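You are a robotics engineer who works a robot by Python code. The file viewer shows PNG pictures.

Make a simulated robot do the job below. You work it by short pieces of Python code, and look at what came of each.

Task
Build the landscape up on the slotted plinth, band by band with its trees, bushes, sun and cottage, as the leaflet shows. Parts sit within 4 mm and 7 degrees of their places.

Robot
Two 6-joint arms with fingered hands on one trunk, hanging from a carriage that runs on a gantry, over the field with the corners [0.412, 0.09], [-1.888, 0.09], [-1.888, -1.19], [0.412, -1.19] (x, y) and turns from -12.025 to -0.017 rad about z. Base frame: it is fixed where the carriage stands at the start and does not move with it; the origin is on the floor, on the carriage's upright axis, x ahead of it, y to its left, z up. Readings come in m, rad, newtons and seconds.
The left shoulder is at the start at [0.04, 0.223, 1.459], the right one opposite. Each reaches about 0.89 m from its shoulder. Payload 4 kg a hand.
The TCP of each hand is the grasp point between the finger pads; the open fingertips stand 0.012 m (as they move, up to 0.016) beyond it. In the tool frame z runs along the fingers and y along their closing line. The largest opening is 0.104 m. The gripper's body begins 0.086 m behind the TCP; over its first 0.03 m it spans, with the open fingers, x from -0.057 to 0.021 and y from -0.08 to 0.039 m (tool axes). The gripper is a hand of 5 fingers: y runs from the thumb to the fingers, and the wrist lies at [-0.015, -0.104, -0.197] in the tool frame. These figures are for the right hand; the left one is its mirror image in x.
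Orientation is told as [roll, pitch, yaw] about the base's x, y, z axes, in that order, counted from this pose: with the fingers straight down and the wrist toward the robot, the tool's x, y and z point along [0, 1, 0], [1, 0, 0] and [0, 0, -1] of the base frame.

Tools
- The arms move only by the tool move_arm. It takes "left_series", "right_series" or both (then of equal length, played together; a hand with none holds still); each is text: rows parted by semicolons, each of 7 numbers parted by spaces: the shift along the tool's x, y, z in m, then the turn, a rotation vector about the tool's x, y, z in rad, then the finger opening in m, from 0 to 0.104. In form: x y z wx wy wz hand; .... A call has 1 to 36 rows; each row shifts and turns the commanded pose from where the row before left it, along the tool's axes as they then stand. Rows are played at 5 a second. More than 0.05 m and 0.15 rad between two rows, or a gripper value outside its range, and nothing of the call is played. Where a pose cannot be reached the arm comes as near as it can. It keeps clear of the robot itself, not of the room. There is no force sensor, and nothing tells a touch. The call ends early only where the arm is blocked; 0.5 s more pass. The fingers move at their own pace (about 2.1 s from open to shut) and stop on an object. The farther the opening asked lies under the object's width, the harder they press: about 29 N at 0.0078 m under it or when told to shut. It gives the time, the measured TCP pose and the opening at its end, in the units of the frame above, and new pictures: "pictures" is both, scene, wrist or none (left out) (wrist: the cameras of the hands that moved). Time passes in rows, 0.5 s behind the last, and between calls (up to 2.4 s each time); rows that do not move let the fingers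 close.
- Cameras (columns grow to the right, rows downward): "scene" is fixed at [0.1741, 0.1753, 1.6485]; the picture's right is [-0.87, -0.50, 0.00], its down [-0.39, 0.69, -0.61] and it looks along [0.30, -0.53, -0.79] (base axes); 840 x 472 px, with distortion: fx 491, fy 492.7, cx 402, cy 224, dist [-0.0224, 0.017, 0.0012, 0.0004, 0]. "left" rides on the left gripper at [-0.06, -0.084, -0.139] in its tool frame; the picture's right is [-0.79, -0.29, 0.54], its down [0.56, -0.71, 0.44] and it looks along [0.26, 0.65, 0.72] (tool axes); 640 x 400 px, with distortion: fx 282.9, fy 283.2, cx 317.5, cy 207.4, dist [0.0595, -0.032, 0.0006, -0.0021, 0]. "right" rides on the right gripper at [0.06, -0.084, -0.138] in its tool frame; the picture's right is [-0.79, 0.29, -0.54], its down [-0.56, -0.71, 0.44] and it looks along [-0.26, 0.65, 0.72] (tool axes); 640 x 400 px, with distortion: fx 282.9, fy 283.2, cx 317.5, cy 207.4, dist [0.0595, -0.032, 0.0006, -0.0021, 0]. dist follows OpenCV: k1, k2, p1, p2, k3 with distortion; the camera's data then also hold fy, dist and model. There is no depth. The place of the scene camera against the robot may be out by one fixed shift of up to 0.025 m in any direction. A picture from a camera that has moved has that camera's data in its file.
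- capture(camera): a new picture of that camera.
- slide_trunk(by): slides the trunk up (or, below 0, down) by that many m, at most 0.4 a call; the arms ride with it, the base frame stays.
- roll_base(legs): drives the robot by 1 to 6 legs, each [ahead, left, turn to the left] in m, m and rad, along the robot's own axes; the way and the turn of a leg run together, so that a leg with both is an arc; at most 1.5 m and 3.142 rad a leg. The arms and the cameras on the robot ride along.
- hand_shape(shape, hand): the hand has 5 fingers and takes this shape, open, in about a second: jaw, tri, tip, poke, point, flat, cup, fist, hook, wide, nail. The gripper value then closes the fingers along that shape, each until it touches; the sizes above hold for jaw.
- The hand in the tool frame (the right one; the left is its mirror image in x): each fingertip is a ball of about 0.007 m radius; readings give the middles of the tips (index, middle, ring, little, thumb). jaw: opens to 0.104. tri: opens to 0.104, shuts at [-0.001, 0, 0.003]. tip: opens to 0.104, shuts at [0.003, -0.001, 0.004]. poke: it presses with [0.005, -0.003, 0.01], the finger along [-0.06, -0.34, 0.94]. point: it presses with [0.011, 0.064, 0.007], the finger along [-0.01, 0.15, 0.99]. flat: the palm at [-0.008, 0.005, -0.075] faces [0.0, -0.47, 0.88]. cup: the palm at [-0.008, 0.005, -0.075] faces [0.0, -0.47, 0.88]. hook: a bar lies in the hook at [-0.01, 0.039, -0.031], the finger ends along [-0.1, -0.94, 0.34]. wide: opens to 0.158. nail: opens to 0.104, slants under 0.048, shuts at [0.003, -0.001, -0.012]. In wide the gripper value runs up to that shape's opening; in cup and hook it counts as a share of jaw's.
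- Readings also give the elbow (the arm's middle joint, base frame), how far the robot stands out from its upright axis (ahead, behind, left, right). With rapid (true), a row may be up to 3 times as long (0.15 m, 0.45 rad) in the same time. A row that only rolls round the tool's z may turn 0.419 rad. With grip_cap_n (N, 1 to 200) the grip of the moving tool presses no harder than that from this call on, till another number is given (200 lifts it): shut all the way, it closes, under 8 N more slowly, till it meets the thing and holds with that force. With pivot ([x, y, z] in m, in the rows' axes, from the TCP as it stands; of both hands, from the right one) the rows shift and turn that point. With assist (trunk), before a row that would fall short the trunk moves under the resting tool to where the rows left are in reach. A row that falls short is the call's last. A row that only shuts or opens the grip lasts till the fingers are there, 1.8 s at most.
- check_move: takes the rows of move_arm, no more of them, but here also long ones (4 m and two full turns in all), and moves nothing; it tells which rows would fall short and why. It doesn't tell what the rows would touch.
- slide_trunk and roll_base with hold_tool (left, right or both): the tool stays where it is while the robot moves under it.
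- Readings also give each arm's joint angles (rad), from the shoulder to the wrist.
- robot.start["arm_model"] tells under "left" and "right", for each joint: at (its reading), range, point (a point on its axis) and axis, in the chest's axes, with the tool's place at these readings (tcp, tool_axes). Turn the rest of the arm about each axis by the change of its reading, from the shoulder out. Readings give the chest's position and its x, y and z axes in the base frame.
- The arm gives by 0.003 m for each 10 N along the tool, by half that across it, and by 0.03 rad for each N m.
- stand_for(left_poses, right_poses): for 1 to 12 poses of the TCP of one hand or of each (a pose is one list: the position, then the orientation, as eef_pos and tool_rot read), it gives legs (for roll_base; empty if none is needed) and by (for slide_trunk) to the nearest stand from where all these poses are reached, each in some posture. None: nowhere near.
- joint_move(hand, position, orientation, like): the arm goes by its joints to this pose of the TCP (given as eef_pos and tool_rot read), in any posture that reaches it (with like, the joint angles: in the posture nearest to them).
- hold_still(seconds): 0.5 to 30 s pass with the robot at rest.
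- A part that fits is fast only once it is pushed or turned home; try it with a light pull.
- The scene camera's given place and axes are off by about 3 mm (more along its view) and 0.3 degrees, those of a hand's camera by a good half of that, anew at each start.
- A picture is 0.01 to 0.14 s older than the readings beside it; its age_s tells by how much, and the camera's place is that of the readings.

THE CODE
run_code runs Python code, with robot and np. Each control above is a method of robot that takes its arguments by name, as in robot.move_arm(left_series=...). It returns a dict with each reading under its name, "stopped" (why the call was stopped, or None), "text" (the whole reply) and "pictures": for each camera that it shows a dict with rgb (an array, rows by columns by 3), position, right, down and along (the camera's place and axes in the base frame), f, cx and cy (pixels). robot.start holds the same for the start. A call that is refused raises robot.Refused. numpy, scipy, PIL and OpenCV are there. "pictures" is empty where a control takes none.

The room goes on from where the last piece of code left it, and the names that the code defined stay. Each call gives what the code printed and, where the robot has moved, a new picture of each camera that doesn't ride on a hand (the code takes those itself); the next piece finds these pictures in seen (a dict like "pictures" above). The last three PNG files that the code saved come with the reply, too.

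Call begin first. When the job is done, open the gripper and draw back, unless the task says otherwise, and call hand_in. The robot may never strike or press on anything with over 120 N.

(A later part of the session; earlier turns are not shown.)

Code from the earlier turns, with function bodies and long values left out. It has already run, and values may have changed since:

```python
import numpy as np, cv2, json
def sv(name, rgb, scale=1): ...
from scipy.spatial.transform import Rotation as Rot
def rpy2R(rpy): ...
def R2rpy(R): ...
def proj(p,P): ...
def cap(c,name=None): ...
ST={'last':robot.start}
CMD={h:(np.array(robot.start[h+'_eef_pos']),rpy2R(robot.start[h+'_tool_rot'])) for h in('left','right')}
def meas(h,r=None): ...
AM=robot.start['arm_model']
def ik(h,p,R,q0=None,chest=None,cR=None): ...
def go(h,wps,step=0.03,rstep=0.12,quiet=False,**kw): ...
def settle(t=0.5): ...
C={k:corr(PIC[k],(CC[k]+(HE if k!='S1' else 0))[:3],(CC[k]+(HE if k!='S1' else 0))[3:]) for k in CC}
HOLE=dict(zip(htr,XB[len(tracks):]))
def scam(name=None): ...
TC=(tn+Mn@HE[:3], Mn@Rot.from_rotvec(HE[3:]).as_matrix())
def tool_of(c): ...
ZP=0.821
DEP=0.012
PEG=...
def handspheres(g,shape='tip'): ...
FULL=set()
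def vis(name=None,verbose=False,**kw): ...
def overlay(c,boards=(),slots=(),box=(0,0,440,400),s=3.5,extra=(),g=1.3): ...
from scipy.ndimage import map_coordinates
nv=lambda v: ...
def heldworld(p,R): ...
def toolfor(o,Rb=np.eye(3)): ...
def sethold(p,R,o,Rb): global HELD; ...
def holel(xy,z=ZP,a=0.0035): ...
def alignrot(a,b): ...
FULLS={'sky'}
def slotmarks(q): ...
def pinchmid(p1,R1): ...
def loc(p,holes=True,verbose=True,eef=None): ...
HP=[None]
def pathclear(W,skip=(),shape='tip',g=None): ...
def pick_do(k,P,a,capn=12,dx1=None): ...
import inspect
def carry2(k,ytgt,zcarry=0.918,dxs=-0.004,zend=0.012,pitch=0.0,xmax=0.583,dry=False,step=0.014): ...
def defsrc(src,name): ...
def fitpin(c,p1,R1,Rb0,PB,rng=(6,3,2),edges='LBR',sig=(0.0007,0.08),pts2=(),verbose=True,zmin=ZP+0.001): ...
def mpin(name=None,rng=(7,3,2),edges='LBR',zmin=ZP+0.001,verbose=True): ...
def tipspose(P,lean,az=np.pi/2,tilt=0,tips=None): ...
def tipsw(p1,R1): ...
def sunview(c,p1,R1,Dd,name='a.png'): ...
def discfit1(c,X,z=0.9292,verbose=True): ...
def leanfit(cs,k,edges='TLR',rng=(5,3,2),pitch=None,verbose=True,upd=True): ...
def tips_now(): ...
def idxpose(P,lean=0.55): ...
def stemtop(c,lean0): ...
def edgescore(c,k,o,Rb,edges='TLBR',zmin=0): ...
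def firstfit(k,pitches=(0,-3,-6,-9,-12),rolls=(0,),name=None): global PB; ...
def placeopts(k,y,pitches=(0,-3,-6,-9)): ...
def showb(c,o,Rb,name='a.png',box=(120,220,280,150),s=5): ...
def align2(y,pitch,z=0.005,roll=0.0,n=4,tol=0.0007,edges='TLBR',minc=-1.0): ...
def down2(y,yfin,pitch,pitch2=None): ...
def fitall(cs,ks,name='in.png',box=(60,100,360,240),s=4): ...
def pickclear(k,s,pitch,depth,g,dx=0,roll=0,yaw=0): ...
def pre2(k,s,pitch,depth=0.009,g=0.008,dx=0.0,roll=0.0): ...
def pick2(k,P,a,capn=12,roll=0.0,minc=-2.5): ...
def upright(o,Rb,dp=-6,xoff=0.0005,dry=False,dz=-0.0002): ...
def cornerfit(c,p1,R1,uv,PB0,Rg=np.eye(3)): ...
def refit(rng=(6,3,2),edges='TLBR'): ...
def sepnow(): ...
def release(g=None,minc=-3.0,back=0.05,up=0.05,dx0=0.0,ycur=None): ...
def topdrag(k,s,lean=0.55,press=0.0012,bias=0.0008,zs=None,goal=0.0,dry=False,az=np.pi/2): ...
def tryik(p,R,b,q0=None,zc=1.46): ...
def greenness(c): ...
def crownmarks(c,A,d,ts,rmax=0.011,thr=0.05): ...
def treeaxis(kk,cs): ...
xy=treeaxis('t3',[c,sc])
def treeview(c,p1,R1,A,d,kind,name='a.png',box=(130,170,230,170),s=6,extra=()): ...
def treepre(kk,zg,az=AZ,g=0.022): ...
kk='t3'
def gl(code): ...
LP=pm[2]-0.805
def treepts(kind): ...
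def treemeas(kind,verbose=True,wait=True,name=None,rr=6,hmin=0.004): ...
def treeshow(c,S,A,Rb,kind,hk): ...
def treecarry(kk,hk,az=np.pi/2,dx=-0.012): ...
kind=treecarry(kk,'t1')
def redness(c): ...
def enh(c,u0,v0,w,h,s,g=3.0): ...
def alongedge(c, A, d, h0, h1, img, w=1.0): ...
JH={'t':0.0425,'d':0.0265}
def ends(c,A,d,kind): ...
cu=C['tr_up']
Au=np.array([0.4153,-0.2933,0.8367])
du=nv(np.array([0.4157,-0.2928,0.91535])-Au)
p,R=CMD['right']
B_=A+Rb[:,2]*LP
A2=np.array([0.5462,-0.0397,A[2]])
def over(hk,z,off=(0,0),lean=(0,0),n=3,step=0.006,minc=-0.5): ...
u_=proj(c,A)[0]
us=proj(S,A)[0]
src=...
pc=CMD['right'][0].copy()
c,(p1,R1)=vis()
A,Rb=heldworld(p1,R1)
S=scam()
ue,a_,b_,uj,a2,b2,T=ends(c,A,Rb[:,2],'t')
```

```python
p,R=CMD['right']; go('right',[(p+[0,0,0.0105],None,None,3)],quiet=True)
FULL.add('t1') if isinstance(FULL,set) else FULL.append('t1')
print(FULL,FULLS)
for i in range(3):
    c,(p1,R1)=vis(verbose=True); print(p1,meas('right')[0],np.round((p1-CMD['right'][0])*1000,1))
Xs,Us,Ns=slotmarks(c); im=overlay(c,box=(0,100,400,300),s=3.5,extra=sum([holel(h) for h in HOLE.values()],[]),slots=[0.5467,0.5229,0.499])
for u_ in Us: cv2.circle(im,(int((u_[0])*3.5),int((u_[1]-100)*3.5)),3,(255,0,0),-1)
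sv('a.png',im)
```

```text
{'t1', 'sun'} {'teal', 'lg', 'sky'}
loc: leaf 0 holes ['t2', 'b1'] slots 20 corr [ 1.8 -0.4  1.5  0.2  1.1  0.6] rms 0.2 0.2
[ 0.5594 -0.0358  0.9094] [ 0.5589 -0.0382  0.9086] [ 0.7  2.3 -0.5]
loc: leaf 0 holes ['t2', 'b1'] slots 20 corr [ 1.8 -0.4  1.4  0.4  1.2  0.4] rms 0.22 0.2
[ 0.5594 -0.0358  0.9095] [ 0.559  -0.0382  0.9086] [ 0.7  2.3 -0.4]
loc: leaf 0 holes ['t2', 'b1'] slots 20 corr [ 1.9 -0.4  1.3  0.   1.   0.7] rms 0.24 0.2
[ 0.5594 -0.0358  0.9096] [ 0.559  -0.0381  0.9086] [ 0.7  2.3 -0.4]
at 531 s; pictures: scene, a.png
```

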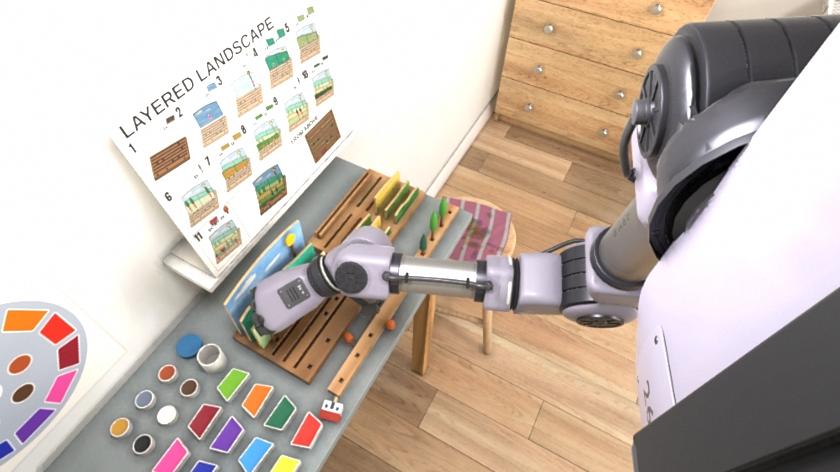

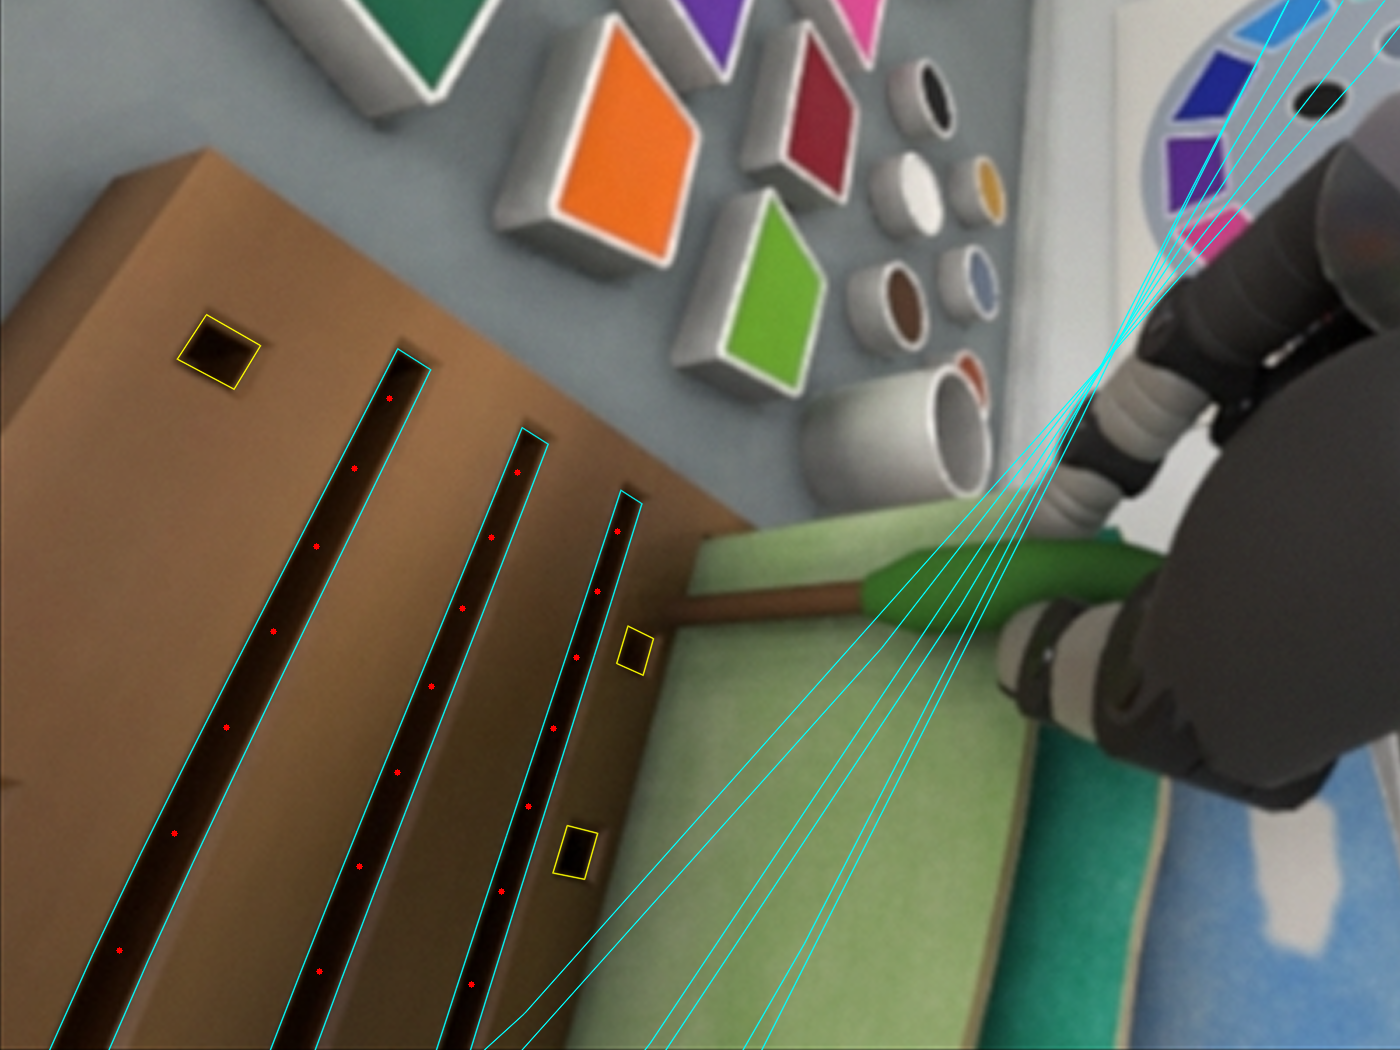

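```python
cl=cap('left'); sv('a.png',cl['rgb']); print(TC)
pl,Rl=meas('left'); TCL=(Rl.T@(cl['position']-pl),Rl.T@np.array([cl['right'],cl['down'],cl['along']]).T); print(TCL)
```

```text
(array([ 0.0582, -0.0833, -0.1372]), array([[-0.7889, -0.5573, -0.2588],
       [ 0.2874, -0.707 ,  0.6461],
       [-0.5431,  0.4354,  0.718 ]]))
(array([-0.061 , -0.0843, -0.139 ]), array([[-0.7866,  0.5595,  0.2611],
       [-0.2874, -0.7061,  0.6472],
       [ 0.5465,  0.4341,  0.7162]]))
at 531 s; pictures: a.png
```

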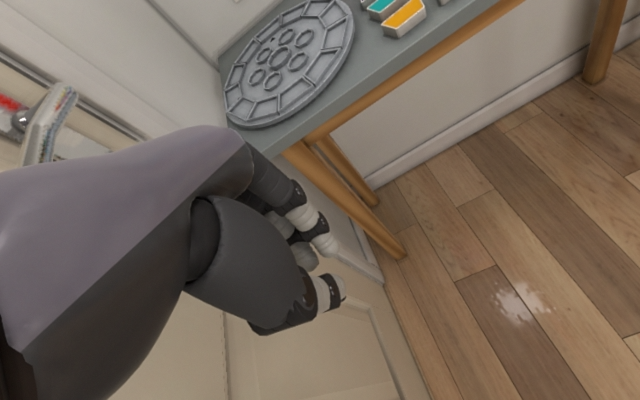

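```python
rgL=np.array(AM['left']['range']); qL=np.array(ST['last']['left_joint angles']); SJ,rJ,NJ=handspheres(0.009,'jaw'); SJ=SJ*[-1,1,1]
def leftcam(p,R):
    q=dict(cl); q['position']=p+R@TCL[0]; q['right'],q['down'],q['along']=(R@TCL[1]).T; return q
def leftsearch(keys,cbox,n=6000,seed=0,zmin=0.90,ymin=0.07):
    rs=np.random.RandomState(seed); TP=np.array([[*HOLE[h][:2],z] for h in keys for z in(0.821,0.855)]); out=[]; cen=TP.mean(0)
    for i in range(n):
        R=rpy2R([rs.uniform(-1.2,1.2),rs.uniform(-1.3,0.6),rs.uniform(-2.4,0.3)]); cp=rs.uniform(*cbox); p=cp-R@TCL[0]; P_=p+SJ@R.T
        if (P_[:,2]-rJ).min()<zmin or (P_[:,0]+rJ).max()>0.58 or (P_[:,1]-rJ).min()<ymin: continue
        q=leftcam(p,R); d=TP-cp
        if ((d@q['along'])/np.linalg.norm(d,axis=1)).min()<0.6: continue
        U=proj(q,TP)
        if not (((U[:,0]>375)|(U[:,1]<100))&(U[:,0]>30)&(U[:,0]<610)&(U[:,1]>25)&(U[:,1]<375)).all(): continue
        qq,e=ik('left',p,R,qL); mg=np.minimum(qq-rgL[:,0],rgL[:,1]-qq)[[0,1,3,4,5,6]].min()
        if e>1e-3 or mg<0.3 or abs(qq[5])<0.3: continue
        out.append((np.linalg.norm(cen-cp),p,R,qq,cp))
    return sorted(out,key=lambda x:x[0])
sol=leftsearch(['t1','t2','t3','d1','d2'],([0.42,0.08,0.93],[0.50,0.22,1.02]))
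print(len(sol))
for d_,p_,R_,q_,cp in sol[:10]: print(round(d_,3),'cam',np.round(cp,3),'tcp',np.round(p_,3),np.round(R2rpy(R_),2),np.round(q_,2))
```

```text
0
at 531 s; pictures: none, as the robot has not moved
```

```python
def leftsearch(keys,cbox,n=6000,seed=0,zmin=0.90,ymin=0.07,mgmin=0.25):
    rs=np.random.RandomState(seed); TP=np.array([[*HOLE[h][:2],z] for h in keys for z in(0.821,0.855)]); out=[]; cen=TP.mean(0); cnt=[0,0,0,0]
    for i in range(n):
        R=rpy2R([rs.uniform(-1.5,1.5),rs.uniform(-1.5,1.0),rs.uniform(-3.0,0.6)]); cp=rs.uniform(*cbox); p=cp-R@TCL[0]; P_=p+SJ@R.T
        if (P_[:,2]-rJ).min()<zmin or (P_[:,0]+rJ).max()>0.60 or (P_[:,1]-rJ).min()<ymin: continue
        cnt[0]+=1; q=leftcam(p,R); d=TP-cp
        if ((d@q['along'])/np.linalg.norm(d,axis=1)).min()<0.6: continue
        cnt[1]+=1; U=proj(q,TP)
        if not (((U[:,0]>375)|(U[:,1]<100))&(U[:,0]>30)&(U[:,0]<610)&(U[:,1]>25)&(U[:,1]<375)).all(): continue
        cnt[2]+=1; qq,e=ik('left',p,R,qL); mg=np.minimum(qq-rgL[:,0],rgL[:,1]-qq)[[0,1,3,4,5,6]].min()
        if e>1e-3 or mg<mgmin or abs(qq[5])<0.25: continue
        out.append((np.linalg.norm(cen-cp),p,R,qq,cp))
    print(cnt); return sorted(out,key=lambda x:x[0])
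sol=leftsearch(['t1','t2','t3','d1','d2'],([0.38,0.08,0.92],[0.50,0.25,1.05]),n=30000,zmin=0.885,ymin=0.05)
print(len(sol))
for d_,p_,R_,q_,cp in sol[:12]: print(round(d_,3),'cam',np.round(cp,3),'tcp',np.round(p_,3),np.round(R2rpy(R_),2),np.round(q_,2))
```

```text
[4643, 673, 154, 0]
0
at 531 s; pictures: none, as the robot has not moved
```

```python
print(rgL)
src=inspect.getsource(leftsearch)
src=src.replace("cnt[2]+=1; qq,e=ik('left',p,R,qL); mg=np.minimum(qq-rgL[:,0],rgL[:,1]-qq)[[0,1,3,4,5,6]].min()\n        if e>1e-3 or mg<mgmin or abs(qq[5])<0.25: continue",
"""cnt[2]+=1; best=(9,None,-1)
        for q0 in QL0:
            qq,e=ik('left',p,R,q0); mg=np.minimum(qq-rgL[:,0],rgL[:,1]-qq)[[0,1,3,4,5,6]].min()
            if e<1e-3 and mg>best[2] or (best[0]>1e-3 and e<best[0]): best=(e,qq,mg)
        e,qq,mg=best; DBG.append((round(e,3),np.round(qq,2),np.round(p,2),np.round(R2rpy(R),2)))
        if e>1e-3 or mg<mgmin: continue""")
defsrc(src,'leftsearch'); DBG=[]
QL0=[qL,np.array([0,0.6,0,1.5,1.0,-0.7,-1.2]),np.array([0,0.6,0,1.5,-1.0,-0.7,1.2]),np.array([0,1.2,0,1.5,0,0.7,0])]
sol=leftsearch(['t1','t2','t3','d1','d2'],([0.38,0.08,0.92],[0.50,0.25,1.05]),n=12000,zmin=0.885,ymin=0.05,mgmin=0.15)
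for x_ in sorted(DBG,key=lambda x:x[0])[:15]: print(x_)
print(len(sol))
for d_,p_,R_,q_,cp in sol[:12]: print(round(d_,3),'cam',np.round(cp,3),'tcp',np.round(p_,3),np.round(R2rpy(R_),2),np.round(q_,2))
```

```text
[[-1.1519  2.9671]
 [-0.4014  2.5656]
 [ 0.      0.    ]
 [ 0.0349  2.5133]
 [-2.8623  2.8623]
 [-2.0071  2.0071]
 [-3.002   3.002 ]]
[1832, 268, 68, 0]
(np.float64(0.0), array([ 0.33, -0.33,  0.  ,  0.82, -1.78,  1.08,  1.03]), array([0.54, 0.08, 1.02]), array([ 0.2 , -0.84, -1.12]))
(np.float64(0.0), array([ 0.54, -0.27,  0.  ,  0.57, -1.93,  1.12,  0.57]), array([0.57, 0.11, 0.99]), array([ 0.7 , -0.48, -1.66]))
(np.float64(0.0), array([ 0.49, -0.31,  0.  ,  0.8 , -2.27,  1.54,  0.02]), array([0.51, 0.08, 1.02]), array([ 1.07,  0.04, -2.39]))
(np.float64(0.0), array([ 0.25, -0.28,  0.  ,  0.97, -2.38,  0.85,  1.81]), array([0.51, 0.13, 0.92]), array([-0.13, -0.32, -0.6 ]))
(np.float64(0.0), array([ 0.48, -0.27,  0.  ,  0.45, -1.74,  1.35, -0.18]), array([0.52, 0.08, 1.  ]), array([ 1.28, -0.33, -2.14]))
(np.float64(0.0), array([ 0.42, -0.27,  0.  ,  0.73, -1.98,  1.6 ,  0.3 ]), array([0.47, 0.07, 1.02]), array([ 1.01, -0.45, -2.27]))
(np.float64(0.0), array([ 0.51, -0.23,  0.  ,  0.44, -1.9 ,  1.45,  0.4 ]), array([0.48, 0.09, 0.97]), array([ 0.73, -0.61, -1.98]))
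(np.float64(0.0), array([ 0.46, -0.21,  0.  ,  0.75, -2.31,  0.94,  1.41]), array([0.55, 0.18, 0.93]), array([ 0.15, -0.29, -0.98]))
(np.float64(0.0), array([ 0.38, -0.23,  0.  ,  0.57, -1.48,  0.91,  0.49]), array([0.56, 0.17, 0.94]), array([ 0.54, -0.72, -1.16]))
(np.float64(0.0), array([ 0.14, -0.26,  0.  ,  1.14, -2.63,  1.51, -1.02]), array([0.41, 0.09, 0.92]), array([ 1.1 ,  0.89, -2.97]))
(np.float64(0.0), array([ 0.4 , -0.28,  0.  ,  0.67, -1.82,  1.23,  0.16]), array([0.53, 0.09, 1.  ]), array([ 1.07, -0.4 , -1.93]))
(np.float64(0.0), array([ 0.71, -0.26,  0.  ,  0.28, -1.94,  1.28,  0.42]), array([0.55, 0.1 , 1.  ]), array([ 0.71, -0.47, -1.9 ]))
(np.float64(0.0), array([ 0.56, -0.33,  0.  ,  0.71,  1.18, -1.15, -1.24]), array([0.53, 0.08, 0.97]), array([-0.64, -0.59, -0.57]))
(np.float64(0.0), array([ 0.42, -0.27,  0.  ,  0.65, -1.81,  1.41,  0.18]), array([0.51, 0.09, 1.02]), array([ 1.11, -0.47, -2.1 ]))
(np.float64(0.0), array([ 0.33, -0.36,  0.  ,  0.81, -2.47,  0.81,  1.57]), array([0.52, 0.09, 0.91]), array([ 0.05, -0.28, -0.86]))
14
0.379 cam [0.391 0.197 0.99 ] tcp [0.521 0.11  0.913] [-1.04 -0.43  0.02] [ 0.52 -0.23  0.    0.48  1.64 -0.91 -1.27]
0.383 cam [0.418 0.183 1.043] tcp [0.515 0.118 0.914] [-0.74 -0.16 -0.17] [ 0.39 -0.25  0.    0.61 -2.05  0.81  2.14]
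0.384 cam [0.385 0.194 1.   ] tcp [0.503 0.105 0.91 ] [-0.32 -0.51 -0.74] [ 0.47 -0.25  0.    0.43 -1.89  0.97  1.34]
0.387 cam [0.407 0.201 1.015] tcp [0.533 0.142 0.91 ] [-0.47 -0.41 -0.37] [ 0.44 -0.23  0.    0.51 -1.84  0.78  1.6 ]
0.398 cam [0.393 0.234 0.955] tcp [0.555 0.172 0.945] [ 0.54 -0.72 -1.16] [ 0.38 -0.23  0.    0.57 -1.48  0.91  0.49]
0.4 cam [0.443 0.239 0.991] tcp [0.495 0.077 1.026] [ 1.11 -0.52 -2.36] [ 0.68 -0.25  0.    0.21 -1.84  1.6   0.04]
0.403 cam [0.4   0.24  0.961] tcp [0.502 0.109 1.013] [ 1.02 -0.88 -2.05] [ 0.51 -0.22  0.    0.75  1.6  -1.54 -2.46]
0.405 cam [0.413 0.239 0.982] tcp [0.537 0.12  1.008] [ 0.93 -0.68 -1.8 ] [ 0.45 -0.24  0.    0.56 -1.64  1.28  0.34]
0.413 cam [0.392 0.245 0.969] tcp [0.476 0.093 0.966] [ 0.73 -0.61 -1.98] [ 0.51 -0.23  0.    0.44 -1.9   1.45  0.4 ]
0.42 cam [0.416 0.235 1.031] tcp [0.549 0.182 0.932] [ 0.15 -0.29 -0.98] [ 0.46 -0.21  0.    0.75 -2.31  0.94  1.41]
0.428 cam [0.433 0.24  1.048] tcp [0.532 0.147 0.94 ] [-0.93 -0.24 -0.17] [ 0.61 -0.19  0.    0.21 -1.66  0.94  1.86]
0.429 cam [0.397 0.232 1.042] tcp [0.511 0.152 0.939] [-0.91 -0.29 -0.07] [ 0.35 -0.19  0.    0.63 -1.72  0.89  1.98]
at 531 s; pictures: none, as the robot has not moved
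```

```python
src=inspect.getsource(loc)
src=src.replace("    return corr(q,x[:3],x[3:])","    out=corr(q,x[:3],x[3:]); out['ny']=len(hs)+(3 if nl else 0); return out")
defsrc(src,'loc')
OFFS=[None]
def wcam(name=None,wait=True,**kw):
    if wait: settle(0.5)
    pe,Re=meas('right'); c=loc(cap('right'),eef=(pe,Re),**kw); d=tool_of(c)[0]-pe
    if c.get('ny',0)>=2 or OFFS[0] is None: OFFS[0]=(d,pe)
    elif np.linalg.norm(pe-OFFS[0][1])<0.08:
        dy=OFFS[0][0][1]-d[1]
        if c.get('ny',0)==0 or abs(dy)>0.0012: print('  (few marks: y taken from the last good fix, %.1f mm)'%(dy*1000)); c['position']=c['position']+[0,dy,0]
    else: print('  (few marks and no near fix)')
    if name: C[name]=c
    return c
c,(p1,R1)=vis(); CMD['right']=(p1,R1)
o,Rb=heldworld(p1,R1); go('right',[toolfor([0.546,-0.0387,0.85],Rb)+(None,3)],quiet=True,step=0.008)
c,S,A,Rb=treemeas(kind,name='tr_c'); treeshow(c,S,A,Rb,kind,'t1')
ue,a_,b_,uj,a2,b2,T=ends(c,A,Rb[:,2],'t'); print('end',np.round((ue-proj(c,A)[0])@T,2),ue,'junction',np.round((uj-proj(c,A+Rb[:,2]*JH['t'])[0])@T,2),uj)
cb=C['tr_b']; Ab=np.array([0.5451,-0.0401,0.8499]); db=nv([0.0227,0.0436,1]); e_=ends(cb,Ab,db,'t'); print('before',e_[0],e_[3])
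us=proj(S,A)[0]; sv('b.png',enh(S,int(us[0])-12,int(us[1])-12,25,20,28,1.8)); print(us,(us-[int(us[0])-12,int(us[1])-12])*28+13.5)
```

```text
tip [ 0.5429 -0.0365  0.8507] lean deg [ 1.3 -1. ] shift [-2.4  1.4  0.7  0.1] n 17 3 lag [-0.8  0.8  0.6] thumb [-0.0004, -0.013, 0.0028] t 533.1
end 0.58 [188.6382 278.3159] junction -0.83 [246.1152 271.7046]
before [189.3264 281.6859] [245.9225 273.5864]
[279.2467 336.8164] [356.4073 372.3588]
at 533 s; pictures: scene, a.png, c.png, b.png
```

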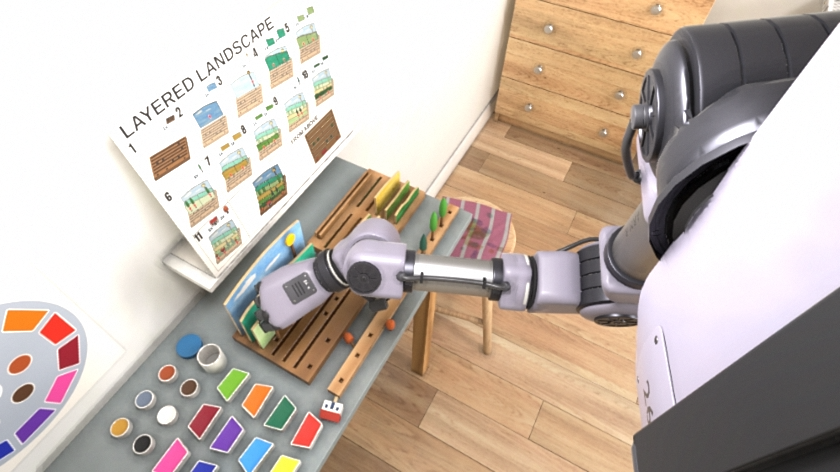

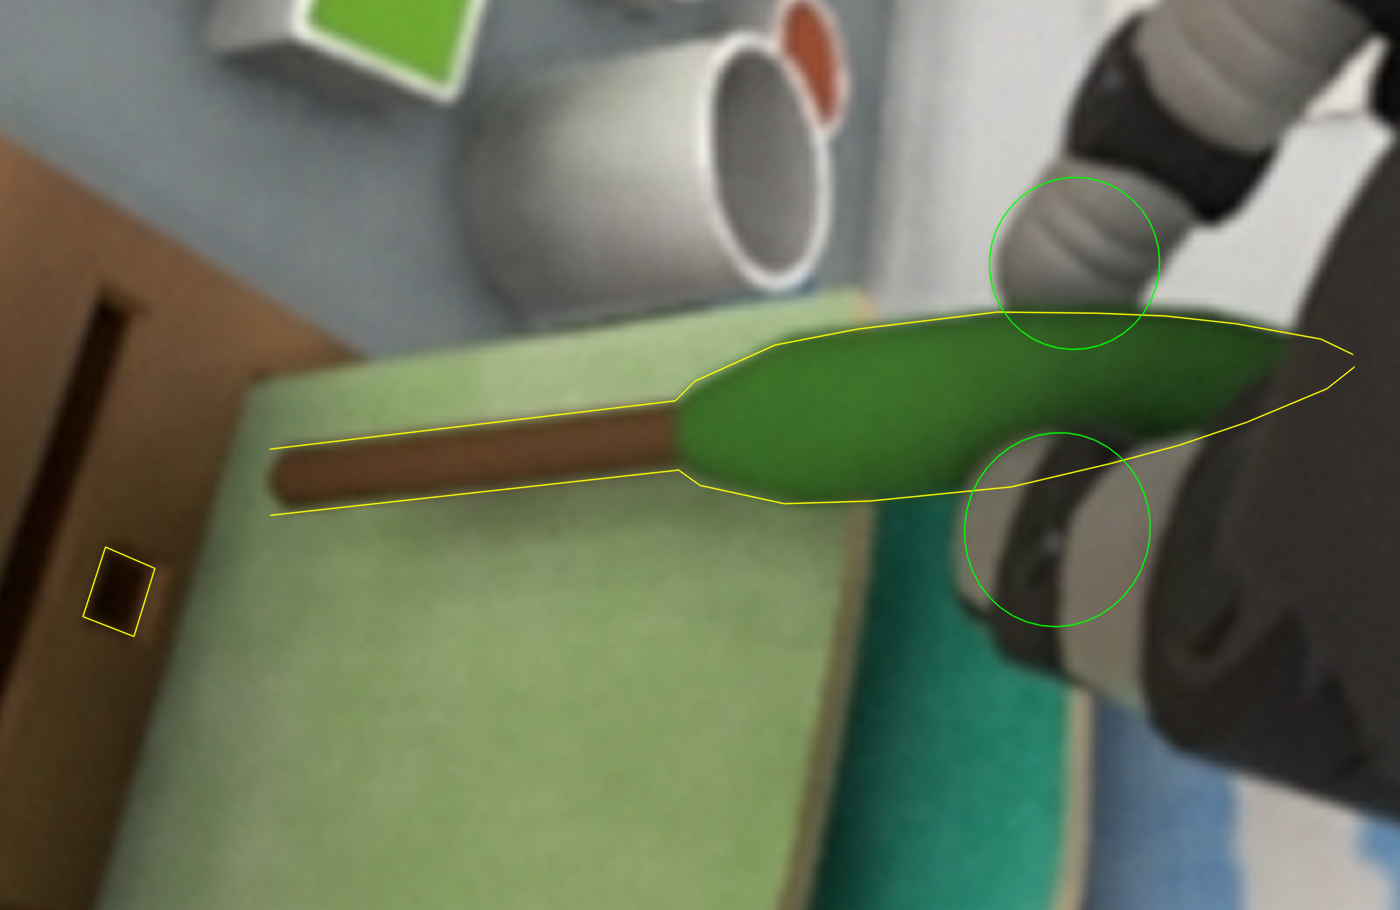

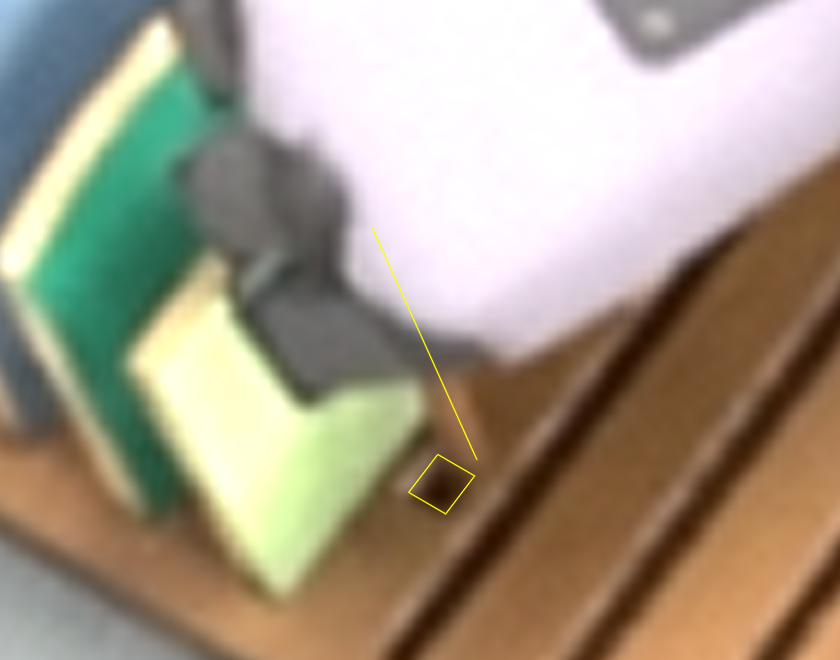

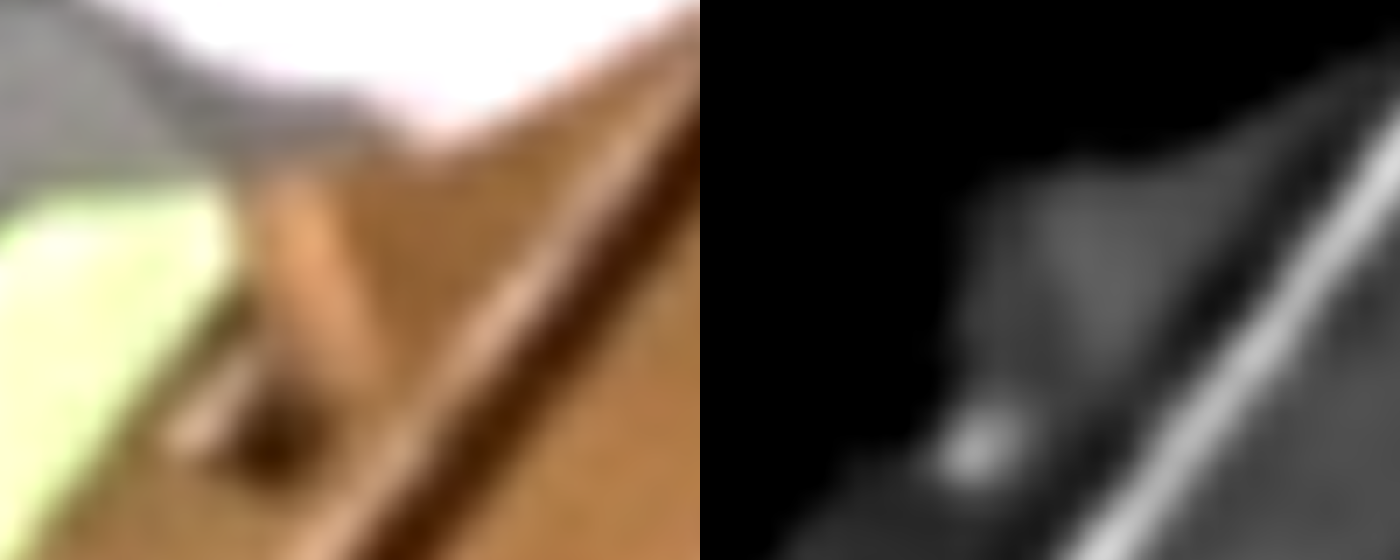

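```python
src=inspect.getsource(treemeas)
src=src.replace("        def f(x):\n","""        ue,ea,eb,uj,_,_,T_=ends(c,A,d1,kind); useend=(eb-ea>0.12) and ea<0.05
        def f(x):
""").replace("return np.r_[r,x[:2]/0.003,","return np.r_[r,[((ue-proj(c,A_)[0])@T_-EOFF)/0.8 if useend else 0],x[:2]/0.003,").replace("'n',len(mw),len(ms),","'n',len(mw),len(ms),'end',np.round((ue-proj(c,A)[0])@T_,1) if useend else None,")
defsrc(src,'treemeas')
def hover(hk,z=ZP+0.003,lean=(-0.015,0),tol=0.0006,n=3,off=(0,0)):
    th=tips_now()[[0,4]]
    for i in range(n):
        over(hk,z,lean=lean,n=2 if i else 3,off=off); c,(p1,R1)=vis(); CMD['right']=(p1,R1); A,Rb=heldworld(p1,R1); e=A[:2]-HOLE[hk][:2]-off; same=np.abs(tips_now()[[0,4]]-th).max()<0.00025
        print('  tip err mm',np.round(e*1000,1),'z',round(A[2],4),'ny',c.get('ny'),'same grip' if same else 'GRIP STEPPED')
        if not same: return False,c,A,Rb
        if np.abs(e).max()<tol: break
    return True,c,A,Rb
def poke_in(hk,depth=0.005,lean=(-0.012,0),off=(0,0)):
    over(hk,ZP-depth,lean=lean,n=4,off=off,minc=-1.5); pc=CMD['right'][0].copy(); c,(p1,R1)=vis(); lag=p1-pc; A,Rb=heldworld(p1,R1)
    uj=ends(c,A,Rb[:,2],kind)[3]; print('lag',np.round(lag*1000,1),'tip',A,'junction px',uj,tips_now()[4]); return lag,c,A,Rb
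c,S,A,Rb=treemeas(kind); print(ends(c,A,Rb[:,2],kind)[3])
over('t1',ZP+0.014,off=(-0.003,0),lean=(-0.015,0))
ok,c,A,Rb=hover('t1')
if ok: lag,c,A,Rb=poke_in('t1')
treeshow(c,scam(),A,Rb,kind,'t1')
```

```text
tip [ 0.543  -0.0365  0.8507] lean deg [ 1.2 -1. ] shift [ 0.1  0.  -0.  -0. ] n 17 3 end 0.6 lag [ 0.1 -0.1  0. ] thumb [-0.0004, -0.013, 0.0028] t 533.6
[246.0968 271.7411]
  clearance (6.1, 'lgL', 'held')
  clearance (3.1, 'lgL', 'held')
  tip err mm [-0.  -1.3] z 0.825 ny 2 same grip
  clearance (3.1, 'lgL', 'held')
  tip err mm [0.5 0.4] z 0.8229 ny 2 GRIP STEPPED
at 537 s; pictures: scene, a.png, c.png
```

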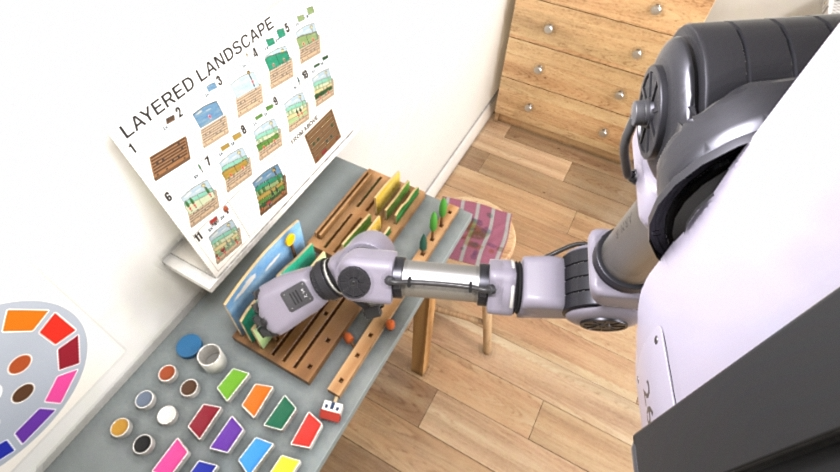

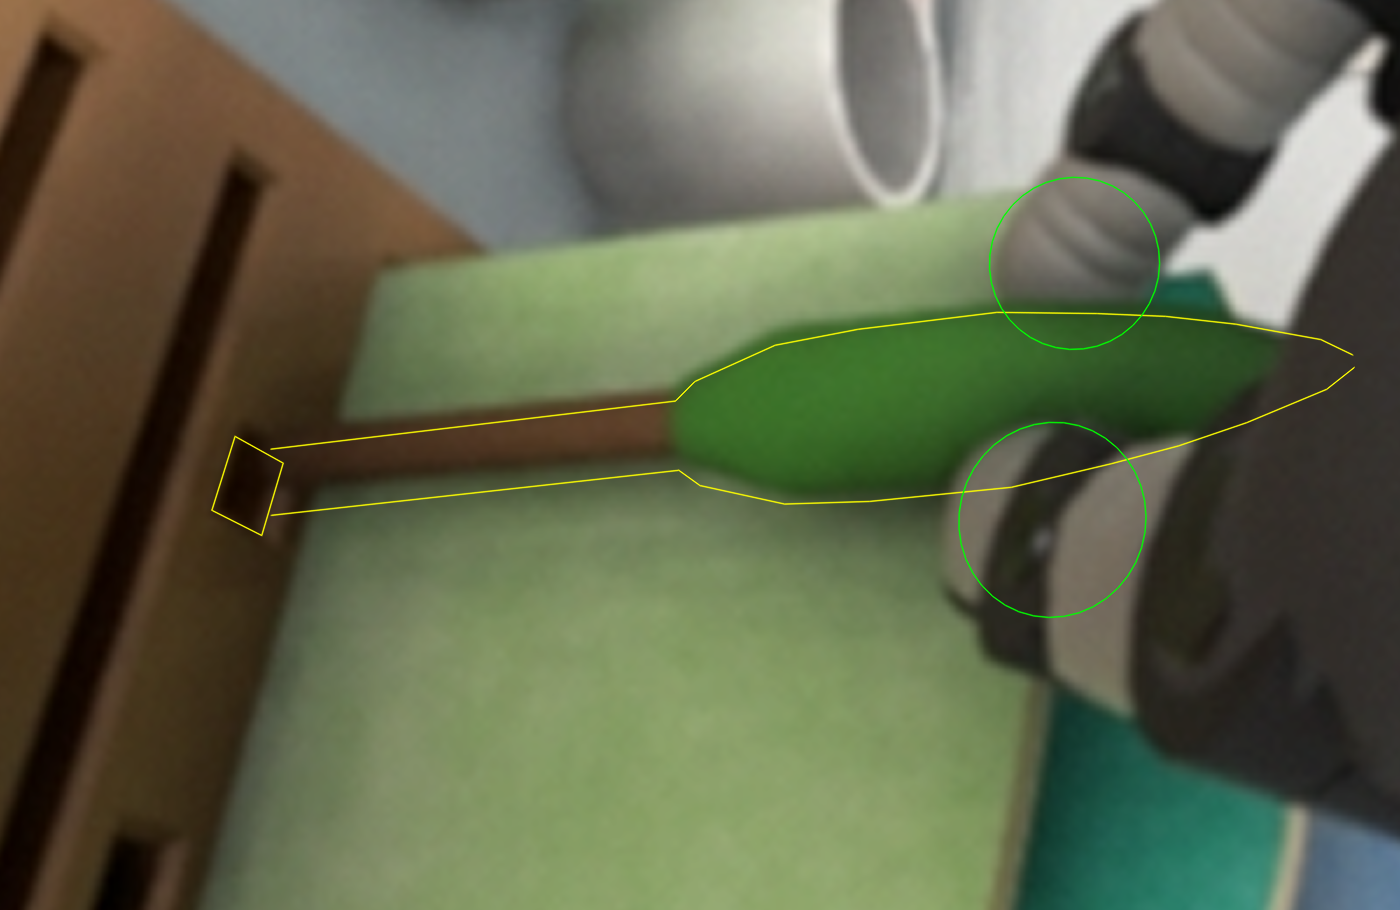

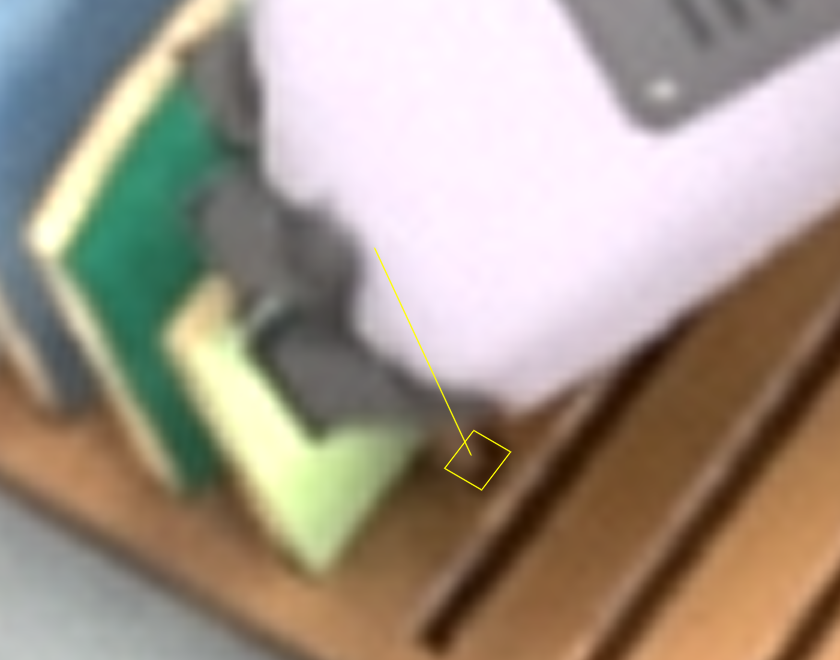

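```python
src=inspect.getsource(treemeas)
src=src.replace("scene=True):","scene=True,sx=0.003):").replace(",x[:2]/0.003,",",(x[:2]@nc)/0.003,(x[:2]@[nc[1],-nc[0]])/sx,").replace("    A,d1=o,d\n","    A,d1=o,d; tw=tipsw(p1,R1); nc=nv((tw[0]-tw[1])[:2])\n")
src=src.replace("s=least_squares(f,np.zeros(4),loss='soft_l1',x_scale=1e-3)","s=least_squares(f,np.zeros(4),loss='soft_l1',f_scale=2.0,x_scale=1e-3)")
defsrc(src,'treemeas')
def tree_in(hk,lean=(-0.015,0),tol=0.0016,n=4,hmin=0.012,scene=False,z=ZP+0.003):
    for i in range(n):
        c,S,A,Rb=treemeas(kind,scene=scene,sx=0.0006,hmin=hmin); e=A[:2]-HOLE[hk][:2]; print('  err',np.round(e*1000,1),'ny',c.get('ny'))
        if np.abs(e).max()<tol and A[2]<ZP+0.006: break
        over(hk,z,lean=lean,n=2)
    else: treeshow(c,S,A,Rb,kind,hk); return None
    uj0=ends(c,A,Rb[:,2],kind)[3]; Rt=alignrot(Rb[:,2],nv([lean[0],lean[1],1]))@Rb
    if np.linalg.norm(Rot.from_matrix(Rt@Rb.T).as_rotvec())<0.03: Rt=Rb
    H=HOLE[hk]; W=[toolfor([H[0],H[1],ZP+0.001],Rt)+(None,2),toolfor([H[0],H[1],ZP-0.004],Rt)+(None,3)]
    go('right',W,quiet=True); pc=CMD['right'][0].copy(); c,(p1,R1)=vis(); lag=p1-pc; A,Rb=heldworld(p1,R1)
    uj=ends(c,A,Rb[:,2],kind)[3]; print('lag',np.round(lag*1000,1),'tip',A,'junction moved px',np.round(uj-uj0,1),tips_now()[4]); treeshow(c,scam(),A,Rb,kind,hk); return lag,uj-uj0
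out=tree_in('t1')
```

```text
tip [ 0.5592 -0.0365  0.823 ] lean deg [-1.5 -1.2] shift [ 0.2  2.  -0.9  0.1] n 19 0 end None lag [-0.  -0.2 -0. ] thumb [0.0008, -0.0131, 0.0016] t 538.0
  err [0.6 2.2] ny 2
  clearance (2.2, 'lgL', 'thumb0')
  tip [ 0.5589 -0.0431  0.8246] lean deg [-0.5  3.6] shift [-0.1 -5.5  0.7 -0.1] n 19 0 end None lag [0.2 0.5 0.4] thumb [-0.0003, -0.013, 0.0025] t 539.2
  err [ 0.4 -4.4] ny 2
  clearance (2.6, 'lgL', 'thumb0')
  tip [ 0.5582 -0.0361  0.8237] lean deg [-1.1 -2.2] shift [ 0.2  3.7 -0.4  0.2] n 19 0 end None lag [-0.2 -0.6 -0.4] thumb [0.0008, -0.013, 0.0024] t 540.5
  err [-0.3  2.5] ny 2
  clearance (2.6, 'lgL', 'thumb0')
  tip [ 0.5585 -0.0382  0.8241] lean deg [-1.  -0.1] shift [-0.  -0.6 -0.1 -0.2] n 19 0 end None lag [-0.2  0.4  0.1] thumb [0.0006, -0.0131, 0.0017] t 541.8
  err [-0.   0.4] ny 2
lag [-0.6 -0.1  0.4] tip [ 0.5579 -0.0389  0.8174] junction moved px [ 0.2 -0. ] [ 0.0006 -0.0131  0.0017]
at 543 s; pictures: scene, a.png, c.png
```

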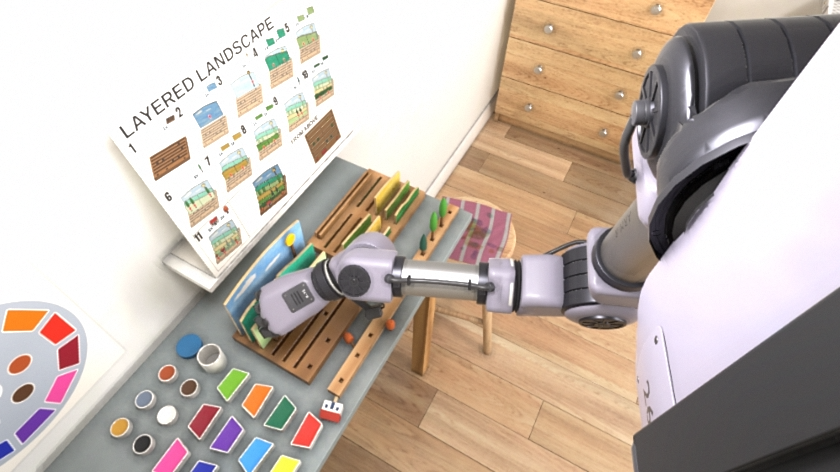

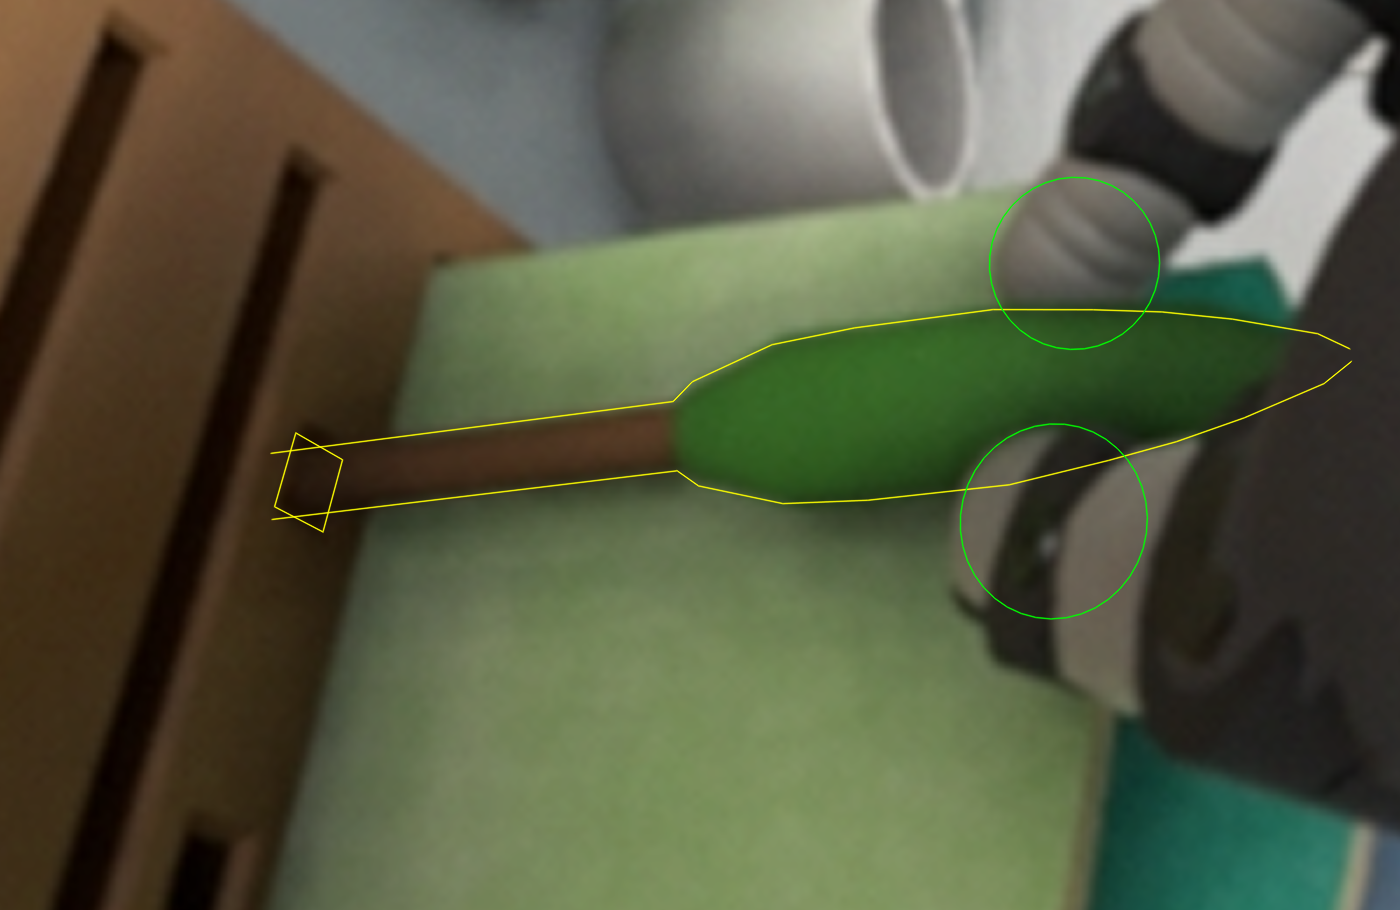

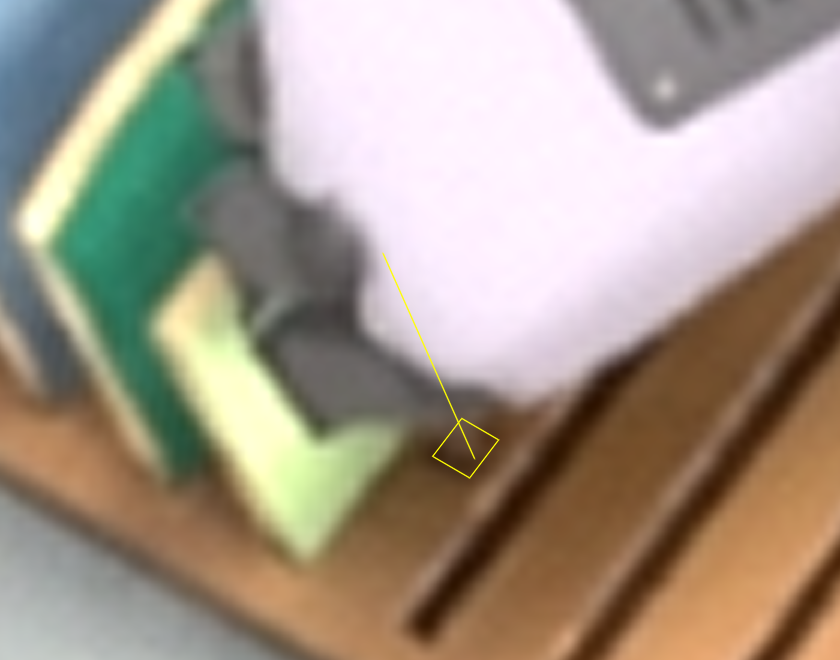

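```python
def tree_seat(hk,kk,dopen=0.008,dy_open=0.0):
    H=HOLE[hk]; c,(p1,R1)=vis(); pm=pinchmid(p1,R1); A,Rb=heldworld(p1,R1); d=np.r_[H[:2]-pm[:2],ZP-DEP-0.0003-A[2]]; print('move',np.round(d*1000,1))
    go('right',[(p1+d,R1,None,4)],quiet=True); c,(p2,R2)=vis(); print('lag',np.round((p2-p1-d)*1000,1),'pinch off',np.round((pinchmid(p2,R2)-H)[:2]*1000,1)); CMD['right']=(p2,R2)
    s0=sepnow(); g=round(s0-0.0145+dopen,4); go('right',[(p2+[0,dy_open,0],None,g,5)],quiet=True); HP[0]=None
    PEG[kk]['pos']=np.array(H[:2]); PEG[kk]['dz']=0.004; c,(p2,R2)=vis(); CMD['right']=(p2,R2); print('sep',round(s0,4),'->',round(sepnow(),4),'tips',tipsw(p2,R2))
    treeview(c,p2,R2,np.array([*H[:2],0.809]),np.array([0,0,1.]),PEG[kk]['kind'],box=(150,210,200,130),s=7); return c
c=tree_seat('t1',kk)
```

```text
move [ 2.1  0.1 -8.9]
lag [-0.5  0.4  0.8] pinch off [-0.5  0.4]
sep 0.0239 -> 0.0319 tips [[ 0.5591 -0.0226  0.8891]
 [ 0.5576 -0.0544  0.8873]]
at 548 s; pictures: scene, a.png
```

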